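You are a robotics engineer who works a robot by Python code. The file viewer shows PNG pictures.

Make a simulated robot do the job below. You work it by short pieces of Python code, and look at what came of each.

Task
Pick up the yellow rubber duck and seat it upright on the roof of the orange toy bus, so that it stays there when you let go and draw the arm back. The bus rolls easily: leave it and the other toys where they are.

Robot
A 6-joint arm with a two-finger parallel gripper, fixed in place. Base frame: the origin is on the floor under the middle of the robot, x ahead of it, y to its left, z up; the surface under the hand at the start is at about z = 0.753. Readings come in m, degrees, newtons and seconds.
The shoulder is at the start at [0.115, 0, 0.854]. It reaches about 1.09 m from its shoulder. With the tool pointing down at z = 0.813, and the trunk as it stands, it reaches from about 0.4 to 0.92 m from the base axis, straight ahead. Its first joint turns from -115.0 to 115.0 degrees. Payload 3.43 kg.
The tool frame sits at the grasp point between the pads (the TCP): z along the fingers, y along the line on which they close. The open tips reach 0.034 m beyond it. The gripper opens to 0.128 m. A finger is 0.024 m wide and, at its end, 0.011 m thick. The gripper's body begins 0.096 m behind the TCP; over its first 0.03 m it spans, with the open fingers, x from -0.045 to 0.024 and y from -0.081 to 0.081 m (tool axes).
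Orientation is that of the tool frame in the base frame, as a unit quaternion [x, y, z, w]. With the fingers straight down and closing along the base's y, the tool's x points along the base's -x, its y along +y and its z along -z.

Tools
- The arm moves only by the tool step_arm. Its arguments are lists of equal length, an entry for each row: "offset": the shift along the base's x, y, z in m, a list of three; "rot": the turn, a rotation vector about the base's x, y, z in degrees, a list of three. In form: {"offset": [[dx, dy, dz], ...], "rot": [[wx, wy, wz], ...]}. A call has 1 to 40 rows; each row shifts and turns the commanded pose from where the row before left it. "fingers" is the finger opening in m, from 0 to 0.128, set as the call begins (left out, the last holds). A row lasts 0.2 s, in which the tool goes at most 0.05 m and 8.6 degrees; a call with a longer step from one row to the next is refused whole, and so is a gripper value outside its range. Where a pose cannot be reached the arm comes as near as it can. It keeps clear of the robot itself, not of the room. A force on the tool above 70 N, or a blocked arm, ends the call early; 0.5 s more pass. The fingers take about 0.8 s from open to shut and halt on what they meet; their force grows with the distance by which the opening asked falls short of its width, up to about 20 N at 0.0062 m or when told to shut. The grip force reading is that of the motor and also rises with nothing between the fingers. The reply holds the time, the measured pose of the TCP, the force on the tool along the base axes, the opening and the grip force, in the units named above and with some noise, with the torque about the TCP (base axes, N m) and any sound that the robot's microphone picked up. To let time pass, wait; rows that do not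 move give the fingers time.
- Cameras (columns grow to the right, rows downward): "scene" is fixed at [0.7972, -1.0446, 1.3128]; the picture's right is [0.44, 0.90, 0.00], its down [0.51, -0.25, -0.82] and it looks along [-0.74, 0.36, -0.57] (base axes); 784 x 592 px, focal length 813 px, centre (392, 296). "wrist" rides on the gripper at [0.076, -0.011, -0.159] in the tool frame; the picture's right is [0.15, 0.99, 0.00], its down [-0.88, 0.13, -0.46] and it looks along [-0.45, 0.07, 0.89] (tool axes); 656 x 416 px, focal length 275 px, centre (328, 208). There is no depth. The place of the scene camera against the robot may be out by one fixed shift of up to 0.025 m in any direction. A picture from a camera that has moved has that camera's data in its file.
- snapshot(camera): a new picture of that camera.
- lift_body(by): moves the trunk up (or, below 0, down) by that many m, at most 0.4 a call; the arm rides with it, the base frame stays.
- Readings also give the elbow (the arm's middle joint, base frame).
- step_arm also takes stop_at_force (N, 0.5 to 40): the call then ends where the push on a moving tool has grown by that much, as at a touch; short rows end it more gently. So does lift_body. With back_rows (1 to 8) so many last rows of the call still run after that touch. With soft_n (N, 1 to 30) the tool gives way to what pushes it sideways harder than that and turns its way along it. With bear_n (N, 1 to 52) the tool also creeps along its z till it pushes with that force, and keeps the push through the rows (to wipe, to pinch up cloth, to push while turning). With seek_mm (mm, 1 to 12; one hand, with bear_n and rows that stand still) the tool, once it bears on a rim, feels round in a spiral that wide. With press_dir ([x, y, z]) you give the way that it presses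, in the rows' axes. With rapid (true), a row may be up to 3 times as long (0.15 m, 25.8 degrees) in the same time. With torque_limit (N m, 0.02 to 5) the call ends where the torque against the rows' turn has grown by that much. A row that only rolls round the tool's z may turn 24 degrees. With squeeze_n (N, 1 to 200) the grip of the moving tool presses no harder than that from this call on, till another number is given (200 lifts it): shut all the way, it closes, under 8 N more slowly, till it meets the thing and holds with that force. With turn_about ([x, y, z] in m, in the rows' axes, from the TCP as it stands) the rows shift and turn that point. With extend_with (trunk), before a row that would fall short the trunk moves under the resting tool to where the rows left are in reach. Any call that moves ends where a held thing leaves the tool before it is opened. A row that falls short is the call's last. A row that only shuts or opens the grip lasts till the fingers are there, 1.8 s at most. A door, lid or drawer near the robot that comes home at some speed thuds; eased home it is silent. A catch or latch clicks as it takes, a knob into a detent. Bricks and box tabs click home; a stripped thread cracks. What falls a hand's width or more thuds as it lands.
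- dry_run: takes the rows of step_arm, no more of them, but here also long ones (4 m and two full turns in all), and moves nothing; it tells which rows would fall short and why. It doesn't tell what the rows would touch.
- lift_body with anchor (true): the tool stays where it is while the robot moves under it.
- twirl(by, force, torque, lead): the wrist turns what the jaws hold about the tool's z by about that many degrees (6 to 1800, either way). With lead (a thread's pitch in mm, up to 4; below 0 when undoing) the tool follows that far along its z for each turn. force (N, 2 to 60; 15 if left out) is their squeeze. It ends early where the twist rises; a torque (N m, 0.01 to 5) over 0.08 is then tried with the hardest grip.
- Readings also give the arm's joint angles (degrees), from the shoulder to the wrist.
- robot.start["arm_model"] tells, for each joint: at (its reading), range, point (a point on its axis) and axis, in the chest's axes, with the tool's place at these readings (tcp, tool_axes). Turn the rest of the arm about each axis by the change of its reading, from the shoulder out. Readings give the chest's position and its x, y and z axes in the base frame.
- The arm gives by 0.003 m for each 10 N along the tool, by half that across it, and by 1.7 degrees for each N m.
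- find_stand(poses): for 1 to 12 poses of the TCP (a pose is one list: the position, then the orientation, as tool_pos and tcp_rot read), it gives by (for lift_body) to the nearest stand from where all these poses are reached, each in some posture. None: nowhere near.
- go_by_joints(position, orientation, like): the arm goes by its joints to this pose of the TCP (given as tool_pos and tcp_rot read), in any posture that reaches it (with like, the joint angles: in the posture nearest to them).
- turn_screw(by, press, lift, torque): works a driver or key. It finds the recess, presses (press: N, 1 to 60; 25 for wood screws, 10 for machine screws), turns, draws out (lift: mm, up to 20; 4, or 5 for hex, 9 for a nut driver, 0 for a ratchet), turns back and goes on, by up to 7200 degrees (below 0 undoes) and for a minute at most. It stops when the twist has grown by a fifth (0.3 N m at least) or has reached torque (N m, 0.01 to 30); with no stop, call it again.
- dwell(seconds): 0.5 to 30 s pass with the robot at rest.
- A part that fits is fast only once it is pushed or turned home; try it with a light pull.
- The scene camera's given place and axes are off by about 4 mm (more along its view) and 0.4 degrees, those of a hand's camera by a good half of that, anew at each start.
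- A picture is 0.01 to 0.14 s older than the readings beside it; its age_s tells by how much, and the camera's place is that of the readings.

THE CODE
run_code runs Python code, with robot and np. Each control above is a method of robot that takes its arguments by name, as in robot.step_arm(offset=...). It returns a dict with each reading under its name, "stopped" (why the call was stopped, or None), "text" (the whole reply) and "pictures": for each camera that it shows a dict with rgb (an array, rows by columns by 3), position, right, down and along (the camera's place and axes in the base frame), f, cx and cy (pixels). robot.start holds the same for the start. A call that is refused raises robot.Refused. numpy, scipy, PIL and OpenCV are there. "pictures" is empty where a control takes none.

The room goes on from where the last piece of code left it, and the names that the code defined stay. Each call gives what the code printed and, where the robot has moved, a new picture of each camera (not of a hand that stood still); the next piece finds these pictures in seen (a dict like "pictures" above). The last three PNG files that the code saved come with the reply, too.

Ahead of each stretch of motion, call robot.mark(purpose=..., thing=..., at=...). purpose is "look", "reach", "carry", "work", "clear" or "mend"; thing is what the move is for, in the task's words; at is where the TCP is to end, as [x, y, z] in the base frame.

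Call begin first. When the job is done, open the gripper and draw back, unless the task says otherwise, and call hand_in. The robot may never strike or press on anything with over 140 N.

Request:
begin()

```text
The code runs in /workdir/runs/start0.
t: 0.0
tool_pos: [0.2149, -0.5307, 0.9871]
tcp_rot: [0.0, 1.0, 0.0, 0.0]
wrist_force: [0.0, 0.4, 0.0]
wrist_torque: [0.0, -0.02, 0.02]
finger_gap: 0.1277
finger_force: 0.0
joint angles: [79.3, 10.7, 0.0, 87.8, 0.0, 81.6, -79.3]
elbow: [0.1396, -0.1146, 1.2585]
trunk travel left (down, up): [-0.369, 0.421]
chest position: [0.1151, 0.0001, 0.8543]
chest axes: [[1.0, 0.0, 0.0], [0.0, 1.0, 0.0001], [0.0, -0.0001, 1.0]]
at 0 s; pictures: scene, wrist
```

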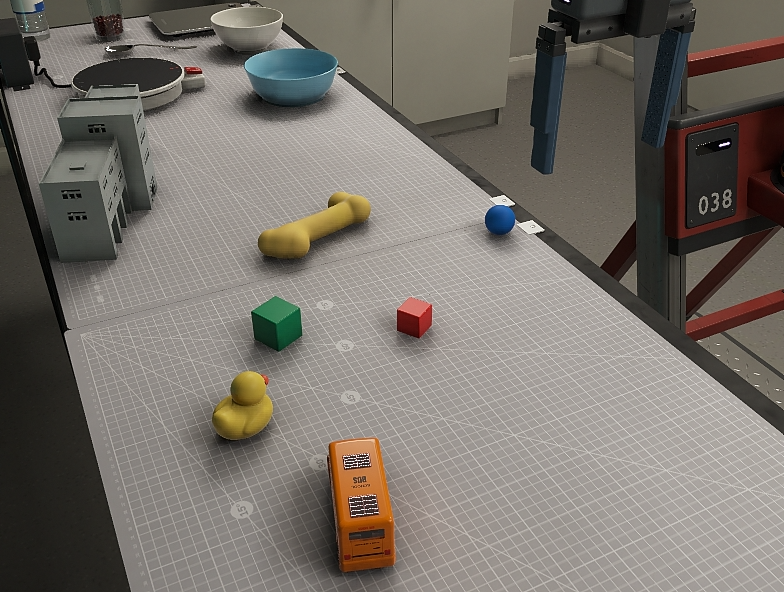

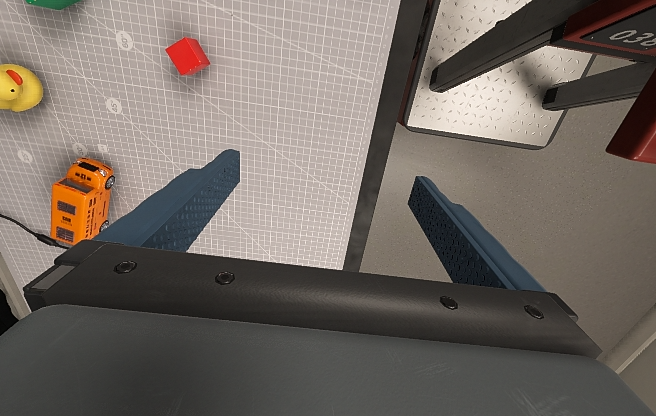

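```python
from PIL import Image
import cv2
S=robot.start
print(S.keys())
print(S['arm_model'])
for k,p in S['pictures'].items():
    print(k,{a:b for a,b in p.items() if a!='rgb'})
def crop(p,box,s,name):
    im=Image.fromarray(p['rgb'].astype(np.uint8)).crop(box)
    im=im.resize((int(im.width*s),int(im.height*s)),Image.BICUBIC); im.save(name)
sc0=S['pictures']['scene']; wr0=S['pictures']['wrist']
crop(sc0,(190,350,430,590),4,'a.png')
crop(wr0,(0,30,160,270),4,'b.png')
```

```text
dict_keys(['stopped', 'text', 't', 'tool_pos', 'tcp_rot', 'wrist_force', 'wrist_torque', 'finger_gap', 'finger_force', 'joint angles', 'elbow', 'trunk travel left (down, up)', 'chest position', 'chest axes', 'pictures', 'arm_model'])
{'at': [79.3, 10.67, 0.0, 87.75, 0.0, 81.58, -79.29], 'range': [[-112.0, 112.0], [-18.0, 155.0], [0.0, 0.0], [2.0, 147.0], [-164.0, 164.0], [-115.0, 115.0], [-172.0, 172.0]], 'point': [[0.0, 0.0001, -0.0999], [0.0, 0.0001, 0.0001], [0.0043, -0.0229, 0.1239], [0.0219, -0.116, 0.4052], [0.0477, -0.2525, 0.4262], [0.1002, -0.5301, 0.3843], [0.1002, -0.5301, 0.3143]], 'axis': [[0.0, -0.0001, -1.0], [0.9826, 0.1857, 0.0], [0.0, 0.0, 0.0], [0.9826, 0.1857, 0.0], [0.1837, -0.972, -0.1465], [0.9826, 0.1857, -0.0001], [-0.0001, 0.0, -1.0]], 'slides': [False, False, False, False, False, False, False], 'tcp': [0.1002, -0.5301, 0.1333], 'tool_axes': [[-1.0, 0.0001, 0.0001], [0.0001, 1.0, 0.0], [-0.0001, 0.0, -1.0]]}
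scene {'position': array([ 0.7972, -1.0446,  1.3128]), 'right': array([0.4422, 0.8969, 0.    ]), 'down': array([ 0.5111, -0.252 , -0.8218]), 'along': array([-0.7371,  0.3634, -0.5698]), 'f': 813.3, 'cx': 392.0, 'cy': 296.0, 'age_s': 0.1}
wrist {'position': array([ 0.1392, -0.5413,  1.1471]), 'right': array([-1.451e-01,  9.894e-01,  8.000e-04]), 'down': array([0.8812, 0.1289, 0.4547]), 'along': array([ 0.4498,  0.0667, -0.8906]), 'f': 274.8, 'cx': 328.0, 'cy': 208.0, 'age_s': 0.093}
at 0 s; pictures: a.png, b.png
```

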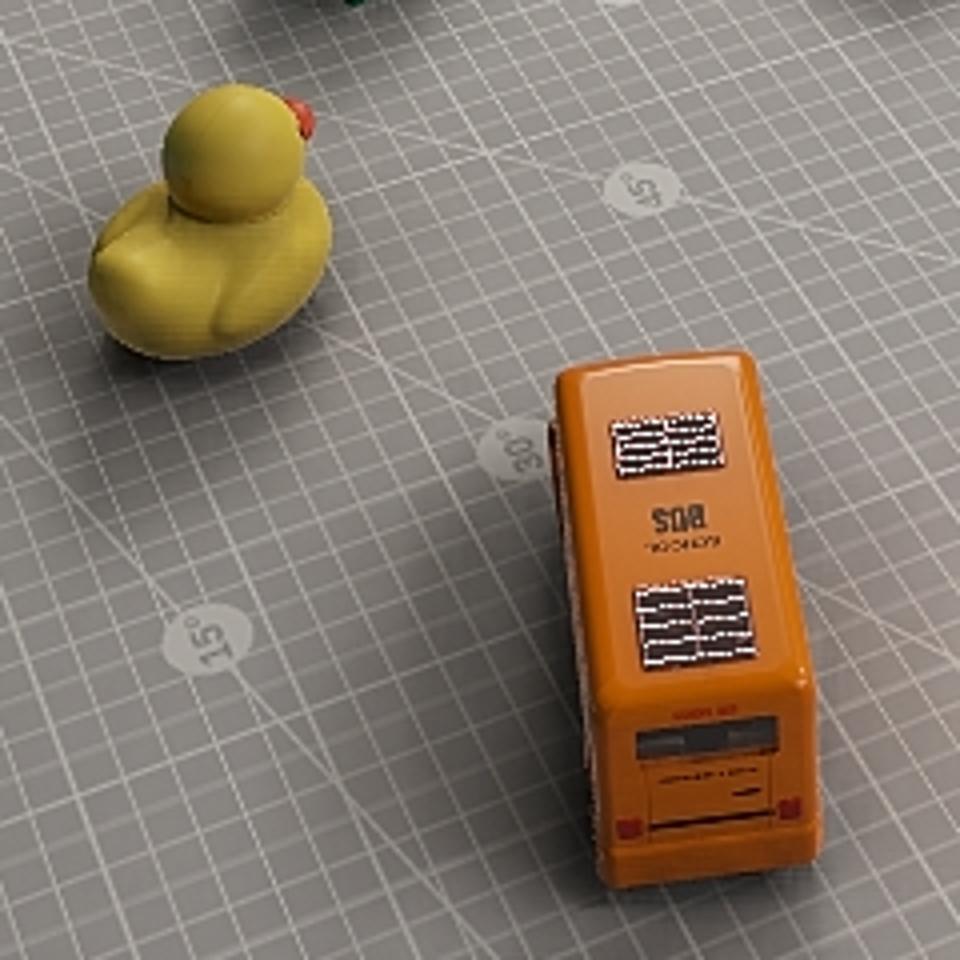

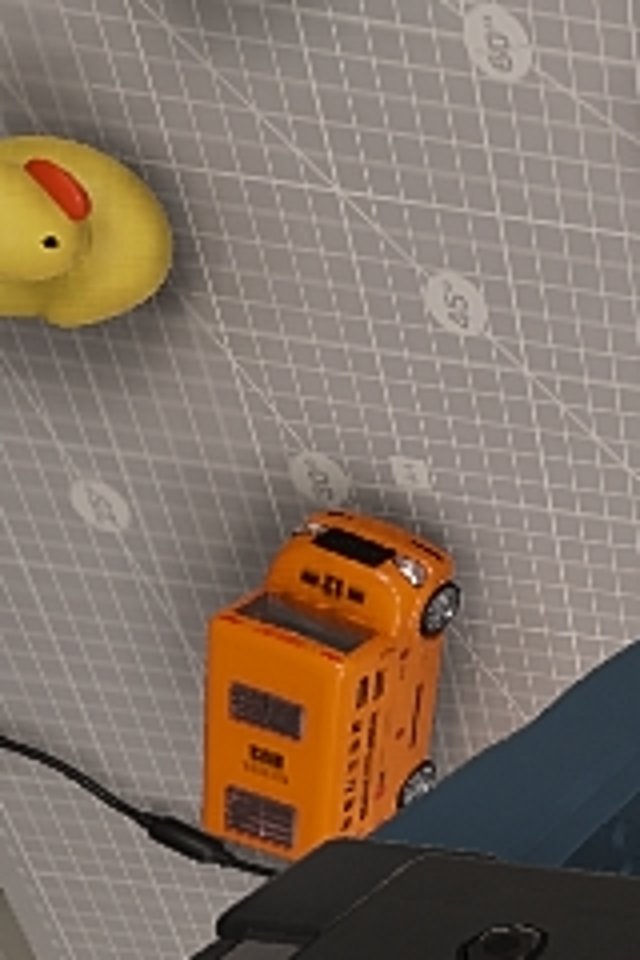

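```python
def ray(p,u,v):
    d=p['along']+p['right']*(u-p['cx'])/p['f']+p['down']*(v-p['cy'])/p['f']
    return np.array(p['position'],float),d/np.linalg.norm(d)
def onz(p,u,v,z):
    o,d=ray(p,u,v); return o+d*(z-o[2])/d[2]
def proj(p,X):
    r=np.array(X)-p['position']; w=r@p['along']
    return np.stack([p['cx']+p['f']*(r@p['right'])/w,p['cy']+p['f']*(r@p['down'])/w],-1)
def tri(obs):
    A=np.zeros((3,3));b=np.zeros(3);R=[]
    for p,u,v in obs:
        o,d=ray(p,u,v);M=np.eye(3)-np.outer(d,d);A+=M;b+=M@o;R.append((o,M))
    X=np.linalg.solve(A,b)
    return X,[float(np.linalg.norm(M@(X-o))) for o,M in R]
np.set_printoptions(precision=4,suppress=True)
marks={'45':((350.25,397.25),(113.75,105.75)),'15':((242,510),(25.25,156.25)),'60':((344.8,345.8),(124.25,40.5)),'30':((320,462.5),(79.75,149.5))}
for k,(a,b) in marks.items():
    print(k,onz(sc0,*a,.753),onz(wr0,*b,.753),tri([(sc0,*a),(wr0,*b)]))
pts={'vent1':((190+667/4,350+444/4),(267/4,30+710/4)),'vent2':((190+695/4,350+622/4),(259/4,30+817/4)),'BUS':((190+679/4,350+520/4),(267/4,30+757/4)),'redtop':((414.5,306),(184,51))}
for k,(a,b) in pts.items():
    print(k,tri([(sc0,*a),(wr0,*b)]))
crop(sc0,(230,270,450,420),4,'a.png')
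crop(wr0,(0,0,240,130),4,'b.png')
crop(sc0,(500,0,720,200),4,'c.png')
print(proj(sc0,[[0.2149,-0.5307-0.064,0.9871-0.034],[0.2149,-0.5307+0.064,0.9871-0.034]]))
print(proj(wr0,[[0.2149,-0.5307-0.064,0.9871-0.034],[0.2149,-0.5307+0.064,0.9871-0.034]]))
```

```text
45 [ 0.2174 -0.8064  0.753 ] [ 0.2266 -0.821   0.753 ] (array([ 0.2255, -0.8119,  0.763 ]), [0.0021933611975309625, 0.002193361197531188])
15 [ 0.3099 -0.9508  0.753 ] [ 0.3182 -0.9638  0.753 ] (array([ 0.3152, -0.9532,  0.7611]), [0.0017550834207341417, 0.0017550834207340784])
60 [ 0.1369 -0.7775  0.753 ] [ 0.146  -0.7928  0.753 ] (array([ 0.1472, -0.7837,  0.7639]), [0.0022508343150135007, 0.0022508343150137145])
30 [ 0.2878 -0.8683  0.753 ] [ 0.2961 -0.8821  0.753 ] (array([ 0.2937, -0.8724,  0.7617]), [0.002205292874184162, 0.0022052928741838596])
vent1 (array([ 0.3566, -0.8621,  0.8176]), [0.0020817693046241937, 0.0020817693046242475])
vent2 (array([ 0.4018, -0.8767,  0.8175]), [0.0023413608733573676, 0.0023413608733575198])
BUS (array([ 0.3761, -0.8681,  0.8168]), [0.0019526917816314996, 0.001952691781631462])
redtop (array([ 0.1483, -0.7005,  0.792 ]), [0.0034793831712527177, 0.0034793831712526583])
[[540.8846 178.3513]
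 [643.2847 153.7578]]
[[241.5125 169.621 ]
 [409.3104 192.5747]]
at 0 s; pictures: a.png, b.png, c.png
```

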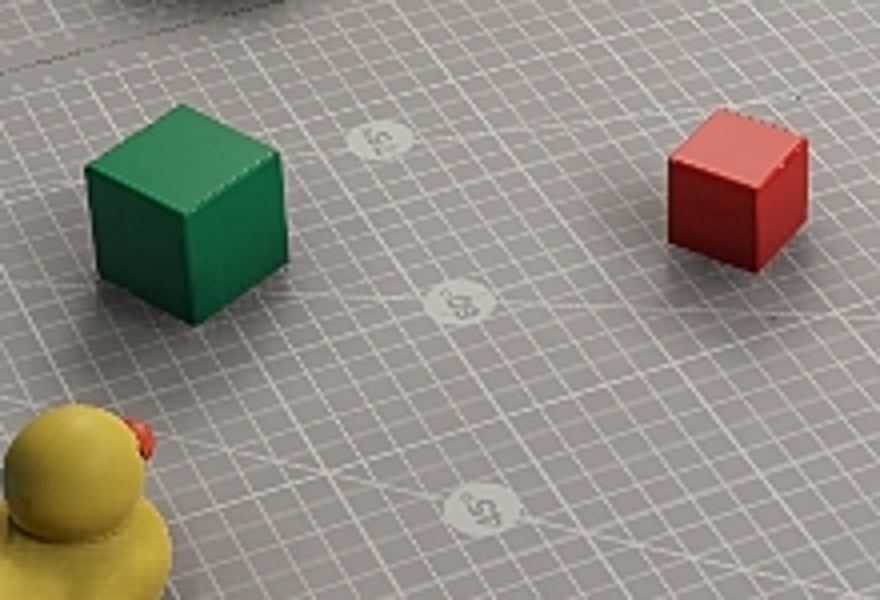

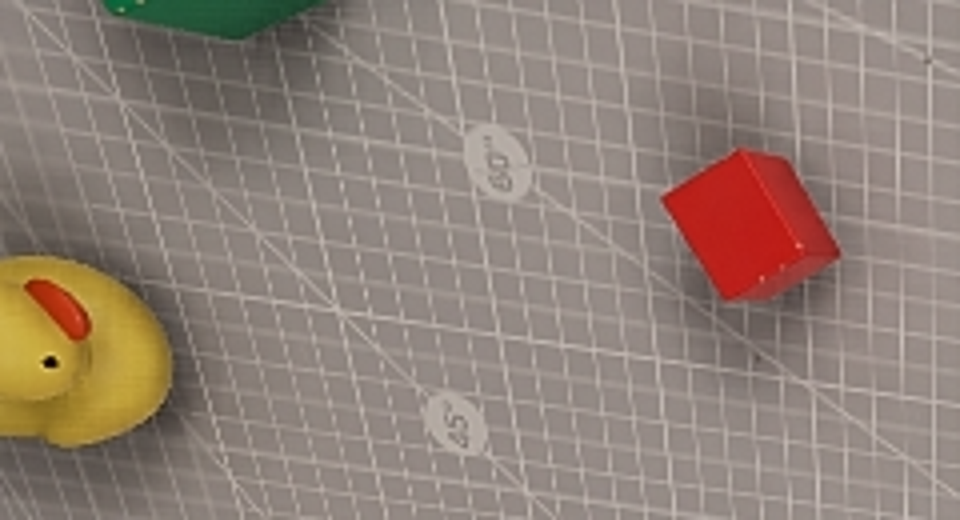

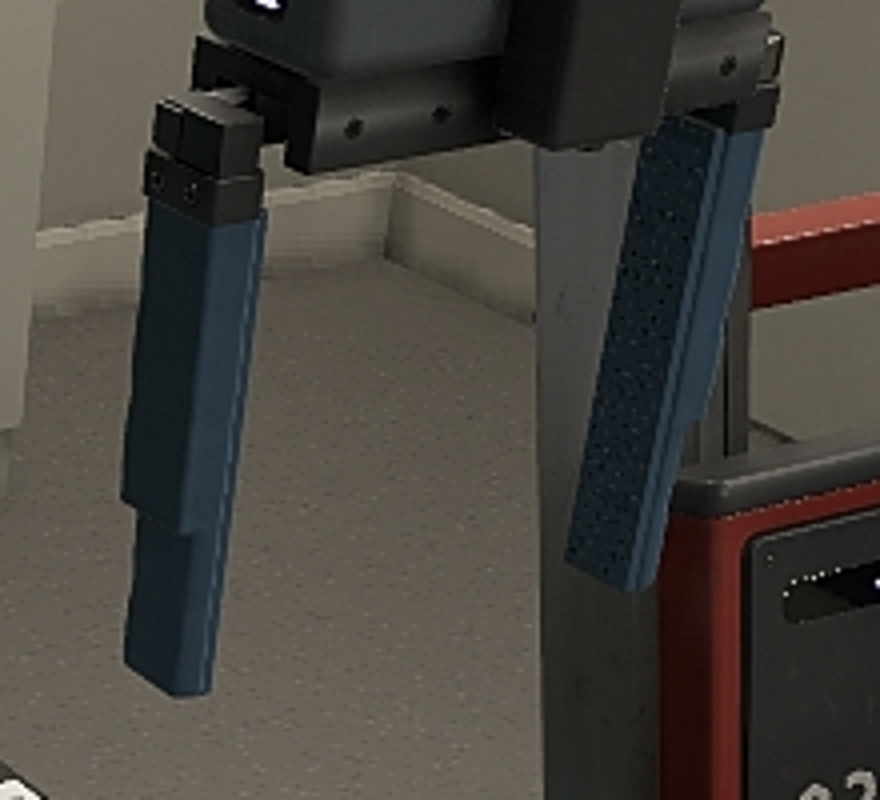

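```python
from scipy.optimize import least_squares
from scipy.spatial.transform import Rotation as Rot
def adj(p,sh,rv=(0,0,0)):
    q=dict(p);R=Rot.from_rotvec(np.radians(rv))
    q['position']=np.array(p['position'])+sh
    for k in('right','down','along'): q[k]=R.apply(p[k])
    return q
T0=np.array([0.2152,-0.5303,0.9874])
fing=[((552.5,173.25),T0+[.012,-.0639,-.034]),((656.75,148),T0+[.012,.0639,-.034]),((641.25,139.75),T0+[-.012,.0639,-.034]),((543.25,173.75),T0+[.012,-.075,-.034]),((531,165),T0+[-.012,-.075,-.034])]
marks['dot1']=((230+798/4,270+98/4),(928/4,61/4))
marks['dot2']=((230+774/4,270+318/4),(758/4,358/4))
def res(x):
    s=adj(sc0,x[:3],x[3:6]); w=adj(wr0,x[6:9],x[9:12]); z=x[12]
    r=[]
    for uv,X in fing: r+=list((proj(s,X)-uv)/1.0)
    for k,(a,b) in marks.items(): r+=list((proj(w,onz(s,*a,z))-b)/.5)
    r+=list(x[:3]/.015)+list(x[3:6]/.3)+list(x[6:9]/.0015)+list(x[9:12]/.2)+[(z-.753)/.002]
    return r
o=least_squares(res,np.r_[np.zeros(12),.753]);print(o.x,np.round(o.fun,1))
X0=o.x
sc=adj(sc0,o.x[:3],o.x[3:6]);wr=adj(wr0,o.x[6:9],o.x[9:12])
for k,(a,b) in pts.items(): print(k,tri([(sc,*a),(wr,*b)]))
print('head',tri([(sc,190+235/4,350+153/4),(wr,25/4,30+220/4)]))
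print('beak',tri([(sc,190+302/4,350+118/4),(wr,62/4,30+188/4)]))
for z in(.77,.775,.78):print(onz(sc,190+210/4,350+268/4,z))
```

```text
[ 0.0068 -0.0053 -0.0069 -0.257   0.1633  0.138   0.0009  0.001  -0.0006
  0.1311 -0.1557  0.0718  0.753 ] [ 1.2 -0.6 -0.4 -0.2 -0.4 -0.5  1.   1.2 -0.8  0.3  0.  -0.2 -0.4 -0.2
  0.7  0.9 -0.1  0.2 -0.3 -0.4  0.2 -0.1  0.5 -0.4 -0.5 -0.9  0.5  0.5
  0.6  0.7 -0.4  0.7 -0.8  0.4  0. ]
vent1 (array([ 0.3624, -0.8689,  0.81  ]), [7.01981117357253e-05, 7.019811173558953e-05])
vent2 (array([ 0.4082, -0.8835,  0.8104]), [4.710828987850734e-05, 4.710828987842661e-05])
BUS (array([ 0.3822, -0.8749,  0.8094]), [0.00027123933755003745, 0.000271239337550091])
redtop (array([ 0.1492, -0.7053,  0.7806]), [0.0011608046136985955, 0.0011608046136985278])
head (array([ 0.2139, -0.9149,  0.79  ]), [0.0017200828629808337, 0.0017200828629807708])
beak (array([ 0.2048, -0.8977,  0.7897]), [0.0013796362277504392, 0.0013796362277502246])
[ 0.2261 -0.9287  0.77  ]
[ 0.2315 -0.9298  0.775 ]
[ 0.2369 -0.931   0.78  ]
at 0 s; pictures: none, as the robot has not moved
```

```python
def toolR(az,lean):
    # az: horizontal direction (deg) toward which the fingers lean; closing line stays level
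    a=np.radians(az);l=np.radians(lean)
    h=np.array([np.cos(a),np.sin(a),0]);z=h*np.sin(l)+np.array([0,0,-np.cos(l)])
    y=np.array([-np.sin(a),np.cos(a),0]);x=np.cross(y,z)
    return Rot.from_matrix(np.c_[x,y,z])
print(toolR(0,0).as_quat())
for lean in (0,25,30,35,40,45):
    for az2 in (-18,-35,-53):
        try:
            r=robot.find_stand(poses=[[0.22,-0.92,0.79]+list(toolR(-53,lean).as_quat()),[0.378,-0.872,0.847]+list(toolR(az2,lean).as_quat()),[0.378,-0.872,0.88]+list(toolR(az2,lean).as_quat())])
            print(lean,az2,r['text'])
        except Exception as e: print(lean,az2,e)
ims=[robot.snapshot(camera='scene')['pictures']['scene']['rgb'].astype(float) for i in range(4)]
scA=dict(sc);scA['rgb']=np.mean(ims,0)
ims=[robot.snapshot(camera='wrist')['pictures']['wrist']['rgb'].astype(float) for i in range(4)]
wrA=dict(wr);wrA['rgb']=np.mean(ims,0)
crop(scA,(200,360,290,450),10,'a.png');crop(wrA,(0,50,70,120),12,'b.png')
```

```text
[0. 1. 0. 0.]
0 -18 by: None
0 -35 by: None
0 -53 by: None
25 -18 by: None
25 -35 by: None
25 -53 by: None
30 -18 by: None
30 -35 by: None
30 -53 by: None
35 -18 by: None
35 -35 by: None
35 -53 by: None
40 -18 by: None
40 -35 by: 0.2
40 -53 by: 0.1
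45 -18 by: None
45 -35 by: 0.1
45 -53 by: 0.1
at 0 s; pictures: scene, wrist, a.png, b.png
```

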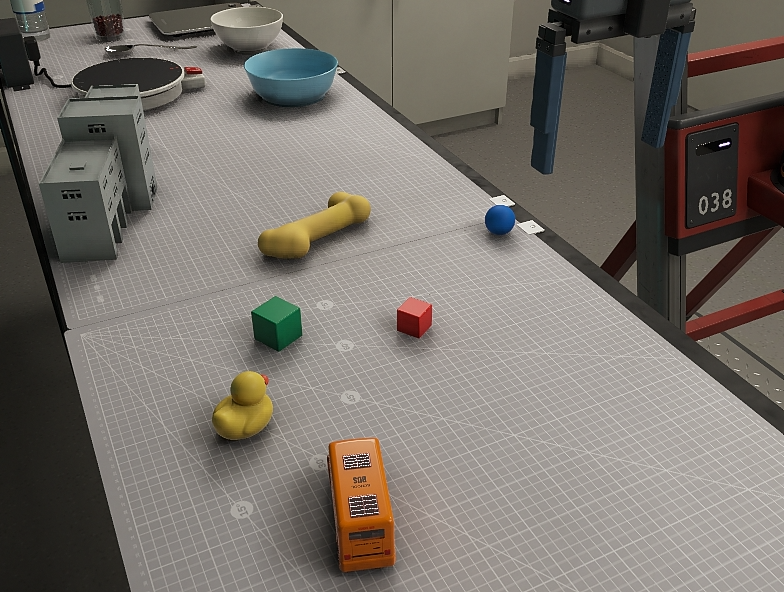

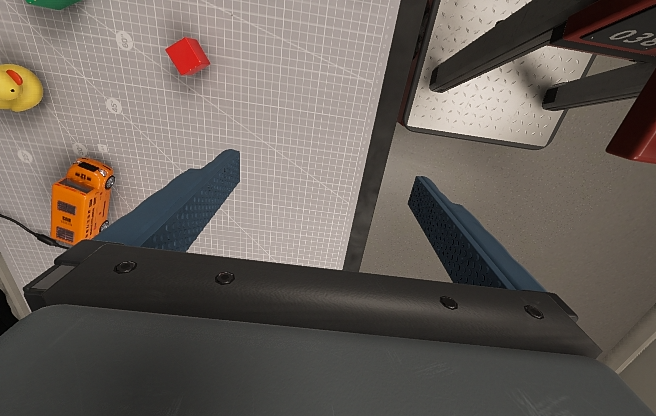

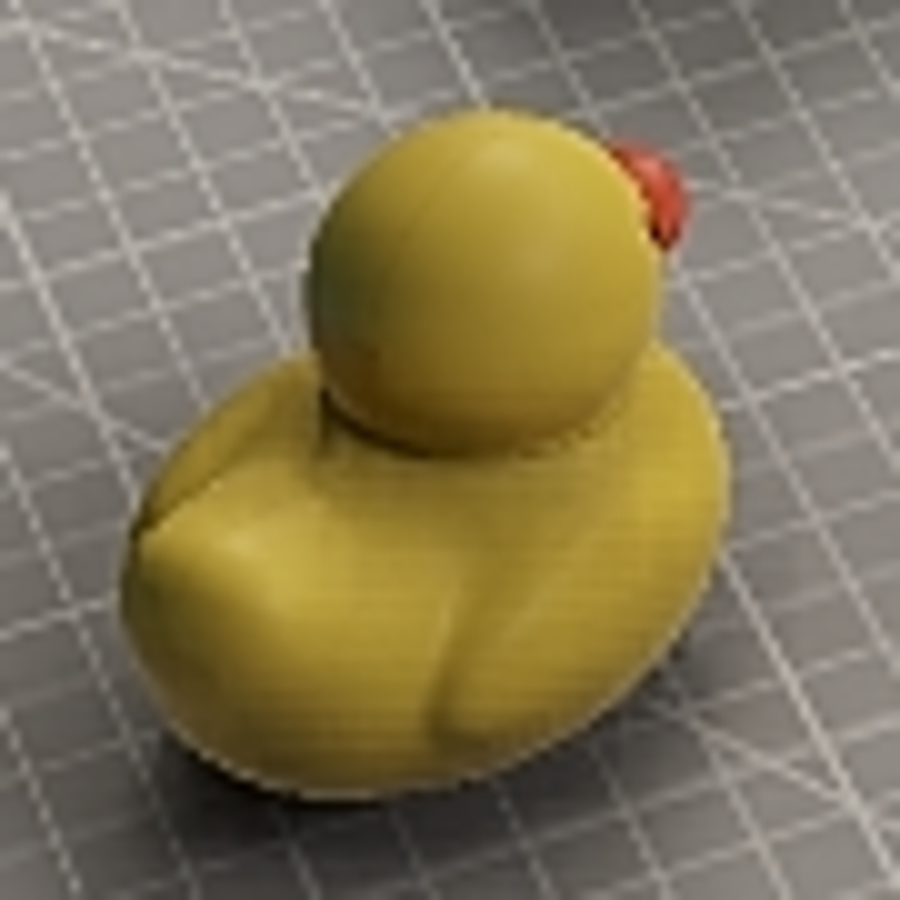

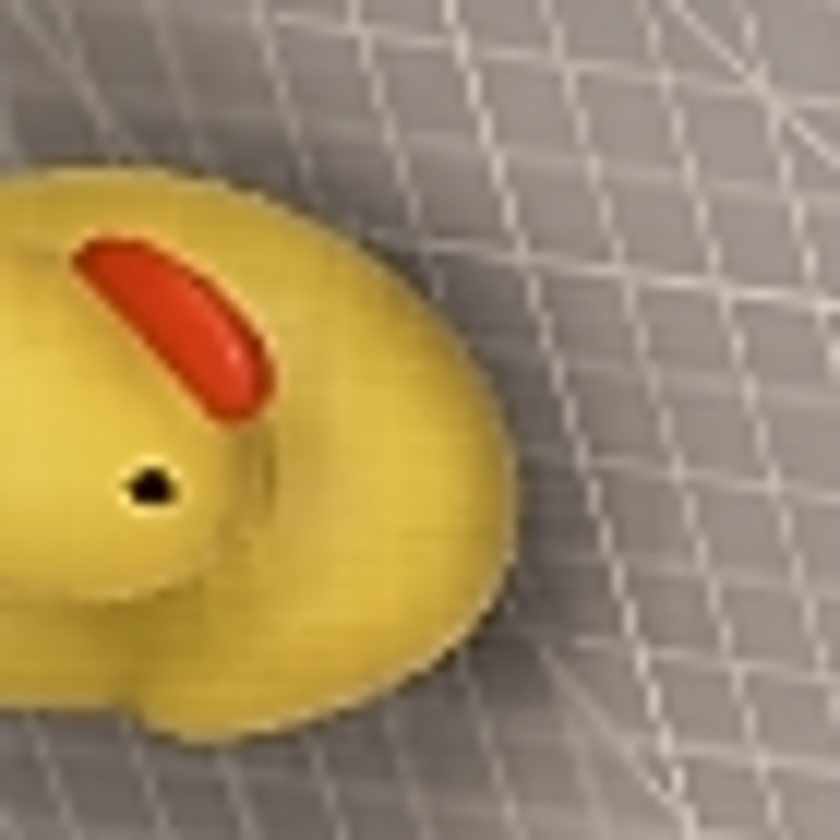

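```python
hs=[(200+u/10,360+v/10) for u,v in [(305,290),(330,200),(400,130),(490,107),(580,130),(662,270),(645,360),(320,365)]]
hw=[(u/12,50+v/12) for u,v in [(20,592),(90,602),(160,585),(215,545)]]
def rs(x):
    r=[]
    for p,L in((sc,hs),(wr,hw)):
        for u,v in L:
            o,d=ray(p,u,v);r.append(np.linalg.norm(np.cross(x[:3]-o,d))-x[3])
    return np.array(r)*1000
o=least_squares(rs,[.214,-.915,.795,.017]);print('head',o.x,o.fun)
a=onz(wr,75/12,50+260/12,.795);b=onz(wr,225/12,50+420/12,.795);print(a,b,np.degrees(np.arctan2(*(b-a)[[1,0]]))-90)
for z in (.785,.79,.795): print('tail',onz(sc,200+19,360+58,z))
bs=[(200+u/10,360+v/10) for u,v in [(290,358),(210,415),(150,500),(170,710),(250,780),(340,800),(450,785),(560,730),(660,650),(720,550),(730,470),(700,385)]]
bw=[(u/12,50+v/12) for u,v in [(10,175),(120,165),(250,190),(370,250),(470,360),(518,490),(490,610),(380,695),(210,742)]]
def ell_res(p,u,v,c,R,ax):
    o,d=ray(p,u,v);o2=R.T@(o-c)/ax;d2=R.T@d/ax;d2/=np.linalg.norm(d2)
    return (np.linalg.norm(np.cross(o2,d2))-1)*20
def rb(x):
    R=Rot.from_euler('z',x[3],degrees=True).as_matrix()
    return [ell_res(p,u,v,x[:3],R,x[4:7]) for p,L in((sc,bs),(wr,bw)) for u,v in L]+[(x[6]-.016)/.003]
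o=least_squares(rb,[.225,-.925,.77,-55,.032,.025,.016],x_scale=[.01,.01,.01,10,.01,.01,.01]);print('body',o.x,np.round(o.fun,1))
# roof corners
for u,v in [(578,372),(742,358),(800,680),(610,700)]: print(onz(sc,190+u/4,350+v/4,.809))
P0=np.array(S['tool_pos']);R0=Rot.from_quat(S['tcp_rot'])
def dr(P,R):
    return robot.dry_run(offset=[list(np.array(P)-P0)],rot=[list((R*R0.inv()).as_rotvec(degrees=True))])['text']
for lean in (35,40,45,50):
    print(lean,dr([.215,-.915,.79],toolR(-58,lean)))
    for az in(-18,-30,-40): print(lean,az,dr([.37,-.87,.85],toolR(az,lean)))
```

```text
head [ 0.2147 -0.9167  0.7926  0.0167] [-0.0019 -0.2193 -0.1474 -0.0592  0.2508  0.1481  0.3356  0.327  -0.1328
  0.3812 -0.1243 -0.7579]
[ 0.1988 -0.9024  0.795 ] [ 0.2116 -0.8933  0.795 ] -54.58629432472246
tail [ 0.2339 -0.952   0.785 ]
tail [ 0.2394 -0.953   0.79  ]
tail [ 0.2448 -0.9539  0.795 ]
body [  0.2212  -0.926    0.7693 -55.0824   0.0326   0.0259   0.0172] [-0.3  0.5  0.6 -0.5 -0.1 -0.  -0.1 -0.6 -0.2 -0.  -0.3 -0.8 -0.5 -0.3
  0.1  0.5  0.4  0.6  0.5 -0.3  1.   0.4]
[ 0.334 -0.877  0.809]
[ 0.3458 -0.844   0.809 ]
[ 0.4291 -0.8708  0.809 ]
[ 0.4173 -0.9054  0.809 ]
35 every row is in reach
35 -18 would fall short: row 1 (row 1: the arm is stretched; short by 0.022 m and 2.0 degrees; the last pose is in reach with the trunk moved by 0.1 m; with extend_with the robot looks for a place from which the rows are in reach)
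35 -30 every row is in reach
35 -40 every row is in reach
40 every row is in reach
40 -18 would fall short: row 1 (row 1: the arm is stretched; short by 0.005 m and 1.0 degrees; the last pose is in reach with the trunk moved by 0.05 m; with extend_with the robot looks for a place from which the rows are in reach)
40 -30 every row is in reach
40 -40 every row is in reach
45 every row is in reach
45 -18 every row is in reach
45 -30 every row is in reach
45 -40 every row is in reach
50 every row is in reach
50 -18 every row is in reach
50 -30 every row is in reach
50 -40 every row is in reach
at 0 s; pictures: scene, wrist
```

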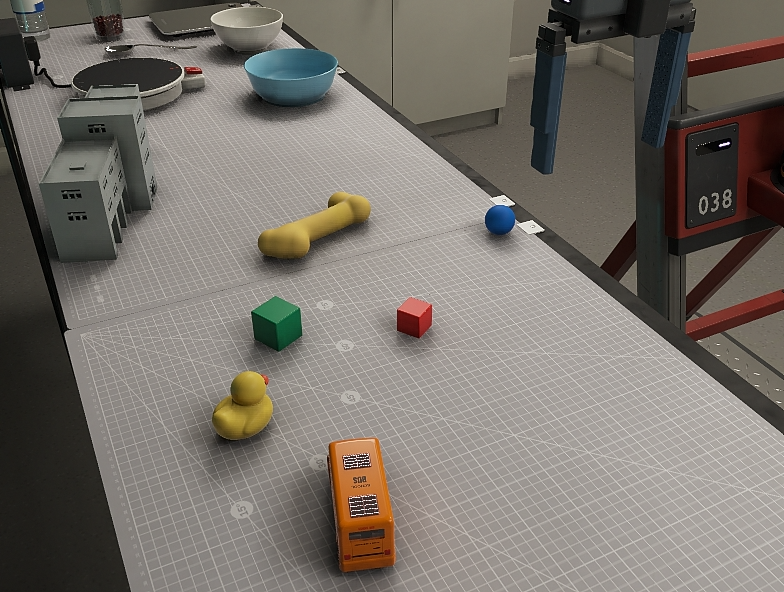

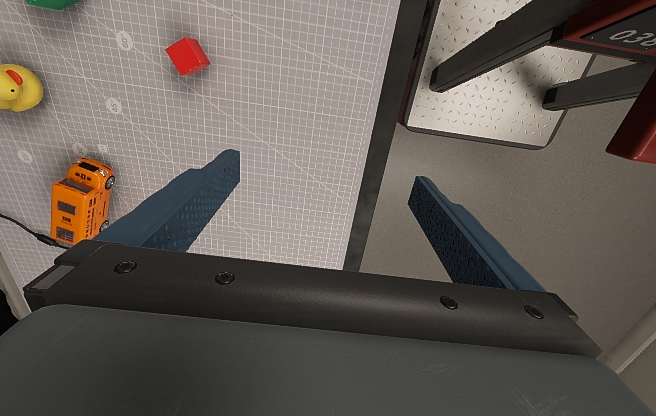

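```python
LEAN=40
Rg=toolR(-55,LEAN)
gT=np.array([0.002,0,0.024])   # duck centre in the tool frame
G=np.array([0.2212,-0.926,0.770])
Pg=G-Rg.apply(gT)
Ppre=Pg-Rg.apply([0,0,0.06])+[0,0,0.015]
print(Pg,Ppre,'green',onz(sc,276,310,.79))
B=np.array([0.382,-0.8745,0.81+0.017])
def seq(poses,P=P0,R=R0):
    off=[];rot=[]
    for p,r in poses:
        off.append([float(v) for v in p-P]);rot.append([float(v) for v in (r*R.inv()).as_rotvec(degrees=True)]);P,R=p,r
    return dict(offset=off,rot=rot)
for az in (-18,-22,-26,-30):
    Rb=toolR(az,LEAN);Pb=B-Rb.apply(gT)
    W=lambda P,R:np.linalg.norm(P-R.apply([0,0,.251])-np.array(S['chest position']))
    print(az,W(Pg,Rg),W(Pg+[0,0,.09],Rg),W(Pb+[0,0,.03],Rb),W(Pb,Rb),robot.dry_run(**seq([(Ppre,Rg),(Pg,Rg),(Pg+[0,0,.09],Rg),(Pb+[0,0,.03],Rb),(Pb,Rb),(Pb-Rb.apply([0,0,.1]),Rb)]))['text'])
```

```text
[ 0.2132 -0.9146  0.7897] [ 0.1911 -0.883   0.8506] green [ 0.1014 -0.8492  0.79  ]
-18 0.7929183838619397 0.8122783801998591 0.8539669976665716 0.846924297253912 would fall short: row 4, 5 (row 4: the arm is stretched; short by 0.021 m and 5.0 degrees; another posture of the arm reaches the last pose; with extend_with the robot looks for a place from which the rows are in reach)
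-22 0.7929183838619397 0.8122783801998591 0.8434382902802786 0.8363069303110515 every row is in reach
-26 0.7929183838619397 0.8122783801998591 0.8333658344101991 0.8261475329126039 every row is in reach
-30 0.7929183838619397 0.8122783801998591 0.8238163087588065 0.8165135900598102 every row is in reach
at 0 s; pictures: scene, wrist
```

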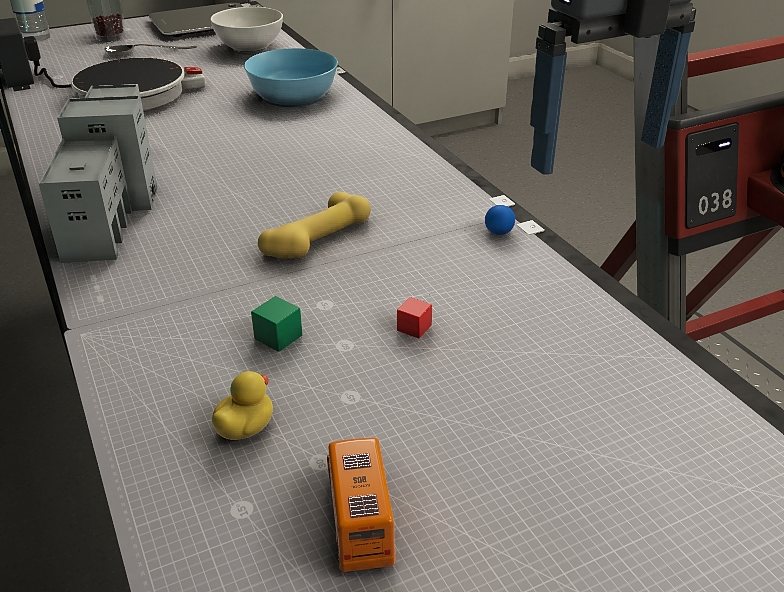

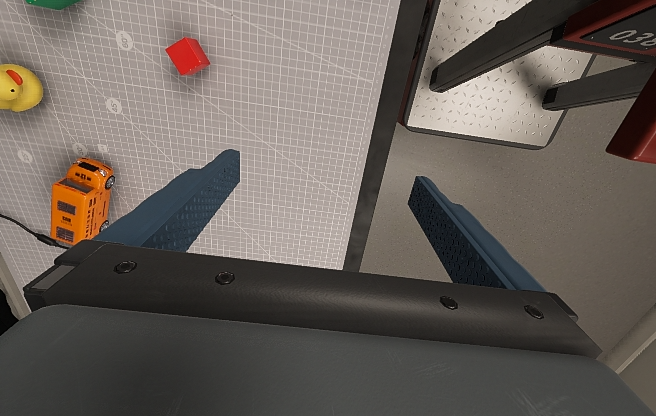

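```python
LEAN=45
Rg=toolR(-55,LEAN);Pg=G-Rg.apply(gT)
Ppre=Pg-Rg.apply([0,0,0.05])+[0,0,0.025]
cur=[P0.copy(),R0]
def ease(n):
    t=np.arange(1,n+1)/n; return t*t*(3-2*t)
def path(ctrl,R1,n,rs=None):
    from math import comb
    C=[cur[0]]+[np.array(c,float) for c in ctrl];m=len(C)-1
    rv=(R1*cur[1].inv()).as_rotvec();out=[]
    for s in ease(n):
        p=sum(comb(m,i)*s**i*(1-s)**(m-i)*C[i] for i in range(m+1))
        out.append((p,Rot.from_rotvec(rv*(rs(s) if rs else s))*cur[1]))
    return out
def go(poses,**k):
    r=robot.step_arm(**seq(poses,*cur),**k);print(r['text'])
    if r['stopped']: cur[:]=[np.array(r['tool_pos']),Rot.from_quat(r['tcp_rot'])]
    else: cur[:]=list(poses[-1])
    return r
ps=path([Ppre+[-.02,.10,.11],Ppre],Rg,17)
q=seq(ps,*cur);print(np.linalg.norm(q['offset'],axis=1).max(),np.linalg.norm(q['rot'],axis=1).max())
d=robot.dry_run(**q)['text'];print(d)
Rb=toolR(-23,LEAN);Pb=B-Rb.apply(gT);print(W(Pb+[0,0,.03],Rb))
if 'every row' in d and np.linalg.norm(q['offset'],axis=1).max()<.05:
    robot.mark(purpose='reach',thing='yellow rubber duck',at=[float(v) for v in Pg])
    r1=go(ps,fingers=0.085)
```

```text
0.035267087120061685 6.1633731703759
every row is in reach
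0.8282903656557429
t: 3.9
tool_pos: [0.1912, -0.8841, 0.8492]
tcp_rot: [0.425, 0.821, -0.173, 0.339]
wrist_force: [-1.2, 0.4, -0.5]
wrist_torque: [0.0, 0.0, 0.05]
finger_gap: 0.0848
finger_force: 0.2
joint angles: [91.9, 45.6, 0.0, 62.5, 40.3, 41.2, -60.9]
elbow: [0.1007, -0.329, 1.1202]
joints allow a turn about the tool's z of: [230.0, -110.0]
trunk travel left (down, up): [-0.369, 0.421]
chest position: [0.1151, 0.0, 0.8543]
chest axes: [[1.0, 0.0, 0.0], [0.0, 1.0, 0.0002], [0.0, -0.0002, 1.0]]
at 4 s; pictures: scene, wrist
```

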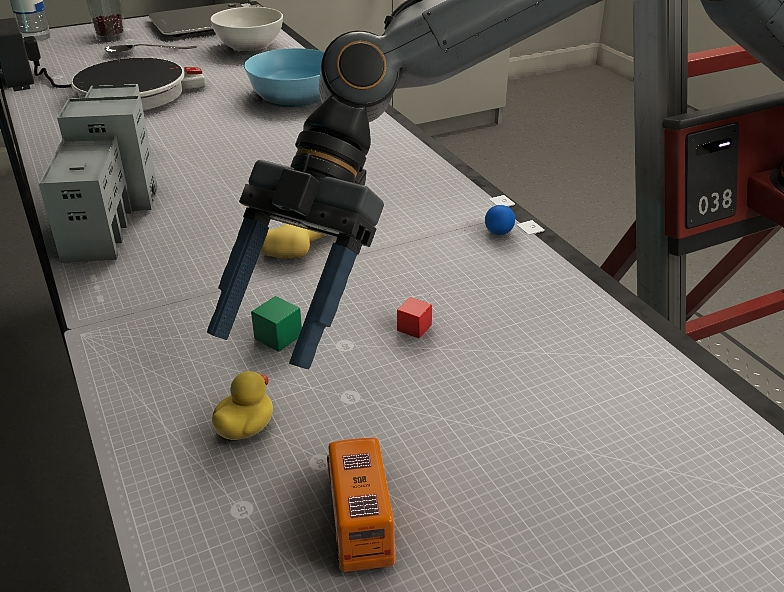

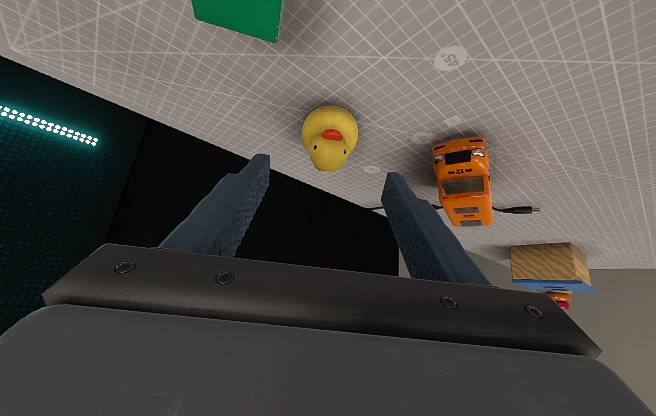

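```python
def avg(cam,n=4):
    L=[robot.snapshot(camera=cam) for i in range(n)]
    P=[l['pictures'][cam] for l in L];p=dict(P[0])
    for k in('rgb','position','right','down','along'):p[k]=np.mean([np.array(x[k],float) for x in P],0)
    return p,L
w1,L1=avg('wrist');s1,_=avg('scene')
print(L1[0]['text']);print({a:b for a,b in w1.items() if a!='rgb'});print(cur[0],cur[1].as_quat())
crop(w1,(280,90,400,190),8,'a.png');crop(w1,(400,30,520,240),5,'b.png');crop(s1,(190,290,330,390),7,'c.png')
```

```text
taken
{'position': array([ 0.086 , -0.7553,  0.9077]), 'right': array([ 0.7479,  0.656 , -0.1016]), 'down': array([ 0.2826, -0.1762,  0.943 ]), 'along': array([ 0.6006, -0.7339, -0.3172]), 'f': 274.8, 'cx': 328.0, 'cy': 208.0, 'age_s': 0.084}
[ 0.192  -0.8843  0.8487] [ 0.4266  0.8195 -0.1767  0.3394]
at 4 s; pictures: a.png, b.png, c.png
```

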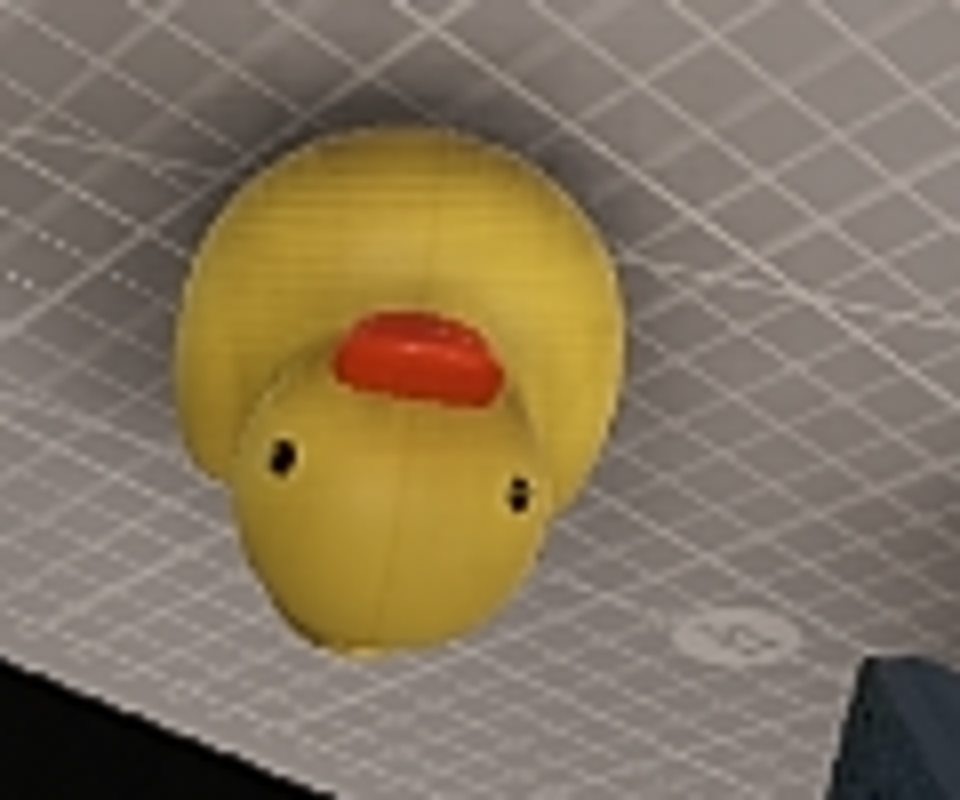

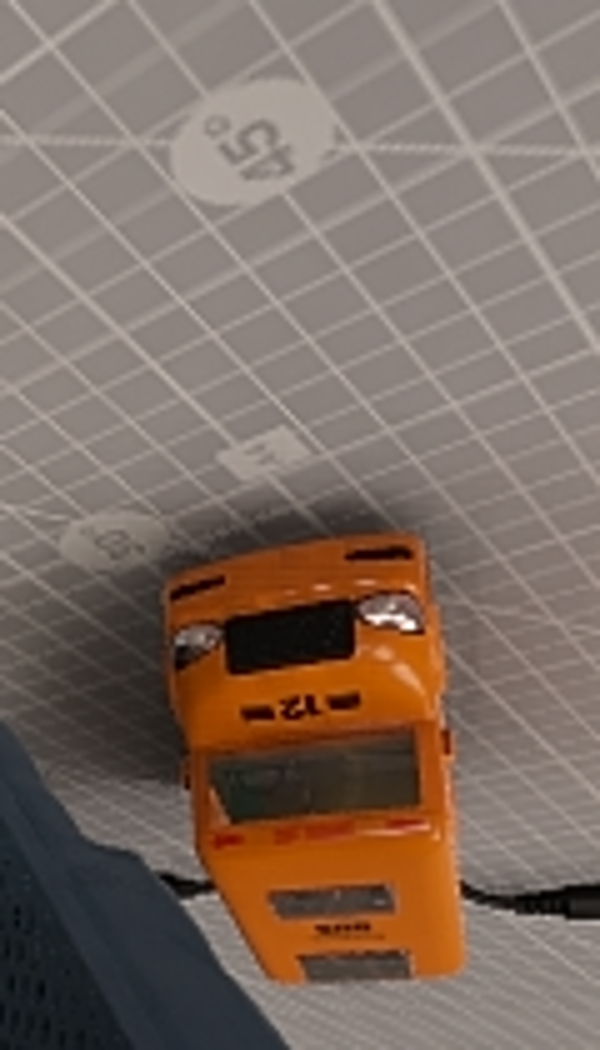

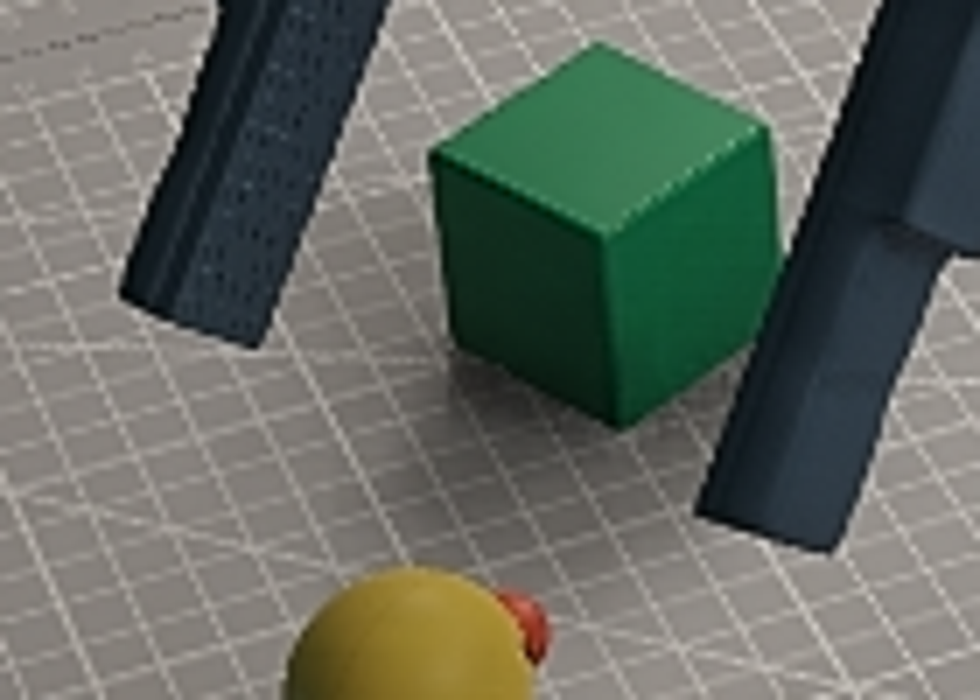

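```python
def adjc(p,sh,rv):
    M=np.c_[p['right'],p['down'],p['along']];return adj(p,M@sh,M@rv)
T1=np.array(r1['tool_pos']);R1=Rot.from_quat(r1['tcp_rot'])
h=.0424
fing1=[((190+260/7,290+350/7),T1+R1.apply([.012,-h,.034])),((190+118/7,290+295/7),T1+R1.apply([-.012,-h-.011,.034])),((190+695/7,290+515/7),T1+R1.apply([-.012,h,.034])),((190+835/7,290+553/7),T1+R1.apply([.012,h+.011,.034]))]
for uv,X in fing1: print(uv,proj(sc,X))
m1={'45':(400+254/5,30+143/5),'30':(400+116/5,30+541/5),'15':(280+737/8,90+636/8)}
free={'vent1':[pts['vent1'][0],pts['vent1'][1],(400+334/5,30+901/5)],'vent2':[pts['vent2'][0],pts['vent2'][1],(400+356/5,30+966/5)],'BUS':[pts['BUS'][0],pts['BUS'][1],(400+343/5,30+928/5)]}
def cams(x): return adj(sc0,x[:3],x[3:6]),adjc(wr0,x[6:9],x[9:12]),adjc(w1,x[6:9],x[9:12])
def res(x):
    s,w,wb=cams(x); z=x[12]
    r=[]
    for uv,X in fing+fing1: r+=list((proj(s,X)-uv)/1.0)
    for k,(a,b) in marks.items():
        X=onz(s,*a,z);r+=list((proj(w,X)-b)/.5)
        if k in m1: r+=list((proj(wb,X)-m1[k])/.6)
    for k,L in free.items():
        X,_=tri([(c,*uv) for c,uv in zip((s,w,wb),L)])
        for c,uv in zip((s,w,wb),L): r+=list((proj(c,X)-uv)/.6)
    r+=list(x[:3]/.015)+list(x[3:6]/.3)+list(x[6:9]/.002)+list(x[9:12]/.2)+[(z-.753)/.003]
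    return r
o=least_squares(res,np.r_[np.zeros(12),.753],x_scale=[.01]*3+[1]*3+[.01]*3+[1]*3+[.01]);print(o.x,np.round(o.fun,1))
XC=o.x;sc,wr,wb=cams(XC)
for k,L in free.items():print(k,tri([(c,*uv) for c,uv in zip((sc,wr,wb),L)]))
bb=[(280+u/8,90+v/8) for u,v in [(195,460),(175,370),(195,260),(260,175),(340,132),(420,126),(510,150),(590,225),(626,320),(612,420),(575,495)]]
hb=[(280+u/8,90+v/8) for u,v in [(260,385),(233,470),(245,550),(290,625),(430,652),(490,620),(540,550),(548,470)]]
def rb(x):
    R=Rot.from_euler('z',x[3],degrees=True).as_matrix()
    return [ell_res(p,u,v,x[:3],R,x[4:7]) for p,L in((sc,bs),(wr,bw),(wb,bb)) for u,v in L]
o=least_squares(rb,[.225,-.925,.77,-55,.032,.025,.016],x_scale=[.01,.01,.01,10,.01,.01,.01]);print('body',o.x,np.round(o.fun,1));body=o.x
def rs(x):
    return [ (np.linalg.norm(np.cross(x[:3]-ray(p,u,v)[0],ray(p,u,v)[1]))-x[3])*1000 for p,L in((sc,hs),(wr,hw),(wb,hb)) for u,v in L]
o=least_squares(rs,[.214,-.915,.795,.017]);print('head',o.x,np.round(o.fun,1));head=o.x
e=tri([(wr,150/12,50+487/12),(wb,280+519/8,90+495/8)]);print('eye',e)
e2=onz(wb,280+283/8,90+457/8,e[0][2]);d=e[0]-e2;print(e2,np.degrees(np.arctan2(d[1],d[0]))-90)
```

```text
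(227.14285714285714, 340.0) [225.9899 341.4217]
(206.85714285714286, 332.14285714285717) [203.5297 333.8223]
(289.2857142857143, 363.57142857142856) [286.1609 363.5927]
(309.2857142857143, 369.0) [307.8429 370.887 ]
[ 0.0074 -0.0093 -0.0016 -0.2607 -0.1526  0.0309 -0.0004  0.0022  0.002
 -0.1633  0.0485  0.2206  0.7518] [ 1.4 -0.7 -0.9 -0.2 -0.9 -0.6  1.2  1.1 -0.5  0.1  0.8 -0.  -1.2  0.3
 -1.2 -1.3  0.2  0.5  0.2 -0.3 -0.4  0.1 -0.6  0.   0.2  0.5  0.4  1.
  0.1  0.2 -0.5  0.1 -0.4 -0.6  0.7 -0.4  0.1  0.  -0.  -0.1 -0.1  0.1
 -0.4  0.   0.3 -0.1  0.1  0.3  0.1  0.3 -0.4 -0.3  0.5  0.1  0.5 -0.6
 -0.1 -0.9 -0.5  0.1 -0.2  1.1  1.  -0.8  0.2  1.1 -0.4]
vent1 (array([ 0.363 , -0.8708,  0.8093]), [7.766518259571932e-05, 5.6476682834624455e-05, 7.171114260628795e-05])
vent2 (array([ 0.4088, -0.8856,  0.8095]), [0.00016443621733568724, 0.00023845555878297428, 0.0002098061679711407])
BUS (array([ 0.3828, -0.8771,  0.8086]), [0.00017910041606093298, 0.00035072050554075043, 0.00029590211189139227])
body [  0.2212  -0.9282   0.7681 -55.8506   0.0326   0.0257   0.0192] [-0.9  0.1  0.5 -0.4 -0.2 -0.3 -0.5 -0.8 -0.2  0.1 -0.1 -0.8 -0.6 -0.3
 -0.   0.3  0.1  0.4  0.6  0.2  1.4  0.8  0.  -0.   0.2  0.5  0.3  0.3
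 -0.2 -0.3 -0.5  0.2]
head [ 0.2147 -0.9189  0.7911  0.017 ] [-0.2 -0.4 -0.2 -0.1  0.3  0.1  0.2  0.   0.1  0.6  0.1 -0.7  0.7 -0.1
 -0.4  0.5  0.1 -0.1 -0.2 -0.4]
eye (array([ 0.2194, -0.904 ,  0.7946]), [0.00011924084084047197, 0.00011924084084014652])
[ 0.1992 -0.9174  0.7946] -56.43396288677952
at 4 s; pictures: none, as the robot has not moved
```

```python
G=np.array([0.2219,-0.9288,0.7695]);Rg=toolR(-56,LEAN);Pg=G-Rg.apply(gT);print(Pg)
robot.mark(purpose='reach',thing='yellow rubber duck',at=[float(v) for v in Pg])
r2=go(path([Pg],Rg,7))
w2,_=avg('wrist');s2,_=avg('scene')
crop(w2,(240,110,420,260),5,'a.png');crop(s2,(180,340,320,470),7,'b.png')
```

```text
[ 0.2132 -0.9159  0.7879]
t: 5.8
tool_pos: [0.2142, -0.9163, 0.7871]
tcp_rot: [0.435, 0.815, -0.181, 0.338]
wrist_force: [-0.1, -1.0, 0.8]
wrist_torque: [-0.01, 0.02, -0.02]
finger_gap: 0.0848
finger_force: 0.1
joint angles: [90.1, 53.1, 0.0, 57.4, 41.0, 37.1, -60.1]
elbow: [0.1145, -0.3601, 1.0702]
joints allow a turn about the tool's z of: [230.0, -110.0]
trunk travel left (down, up): [-0.369, 0.421]
chest position: [0.1151, 0.0001, 0.8543]
chest axes: [[1.0, 0.0, 0.0], [0.0, 1.0, 0.0002], [0.0, -0.0002, 1.0]]
at 6 s; pictures: scene, wrist, a.png, b.png
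```

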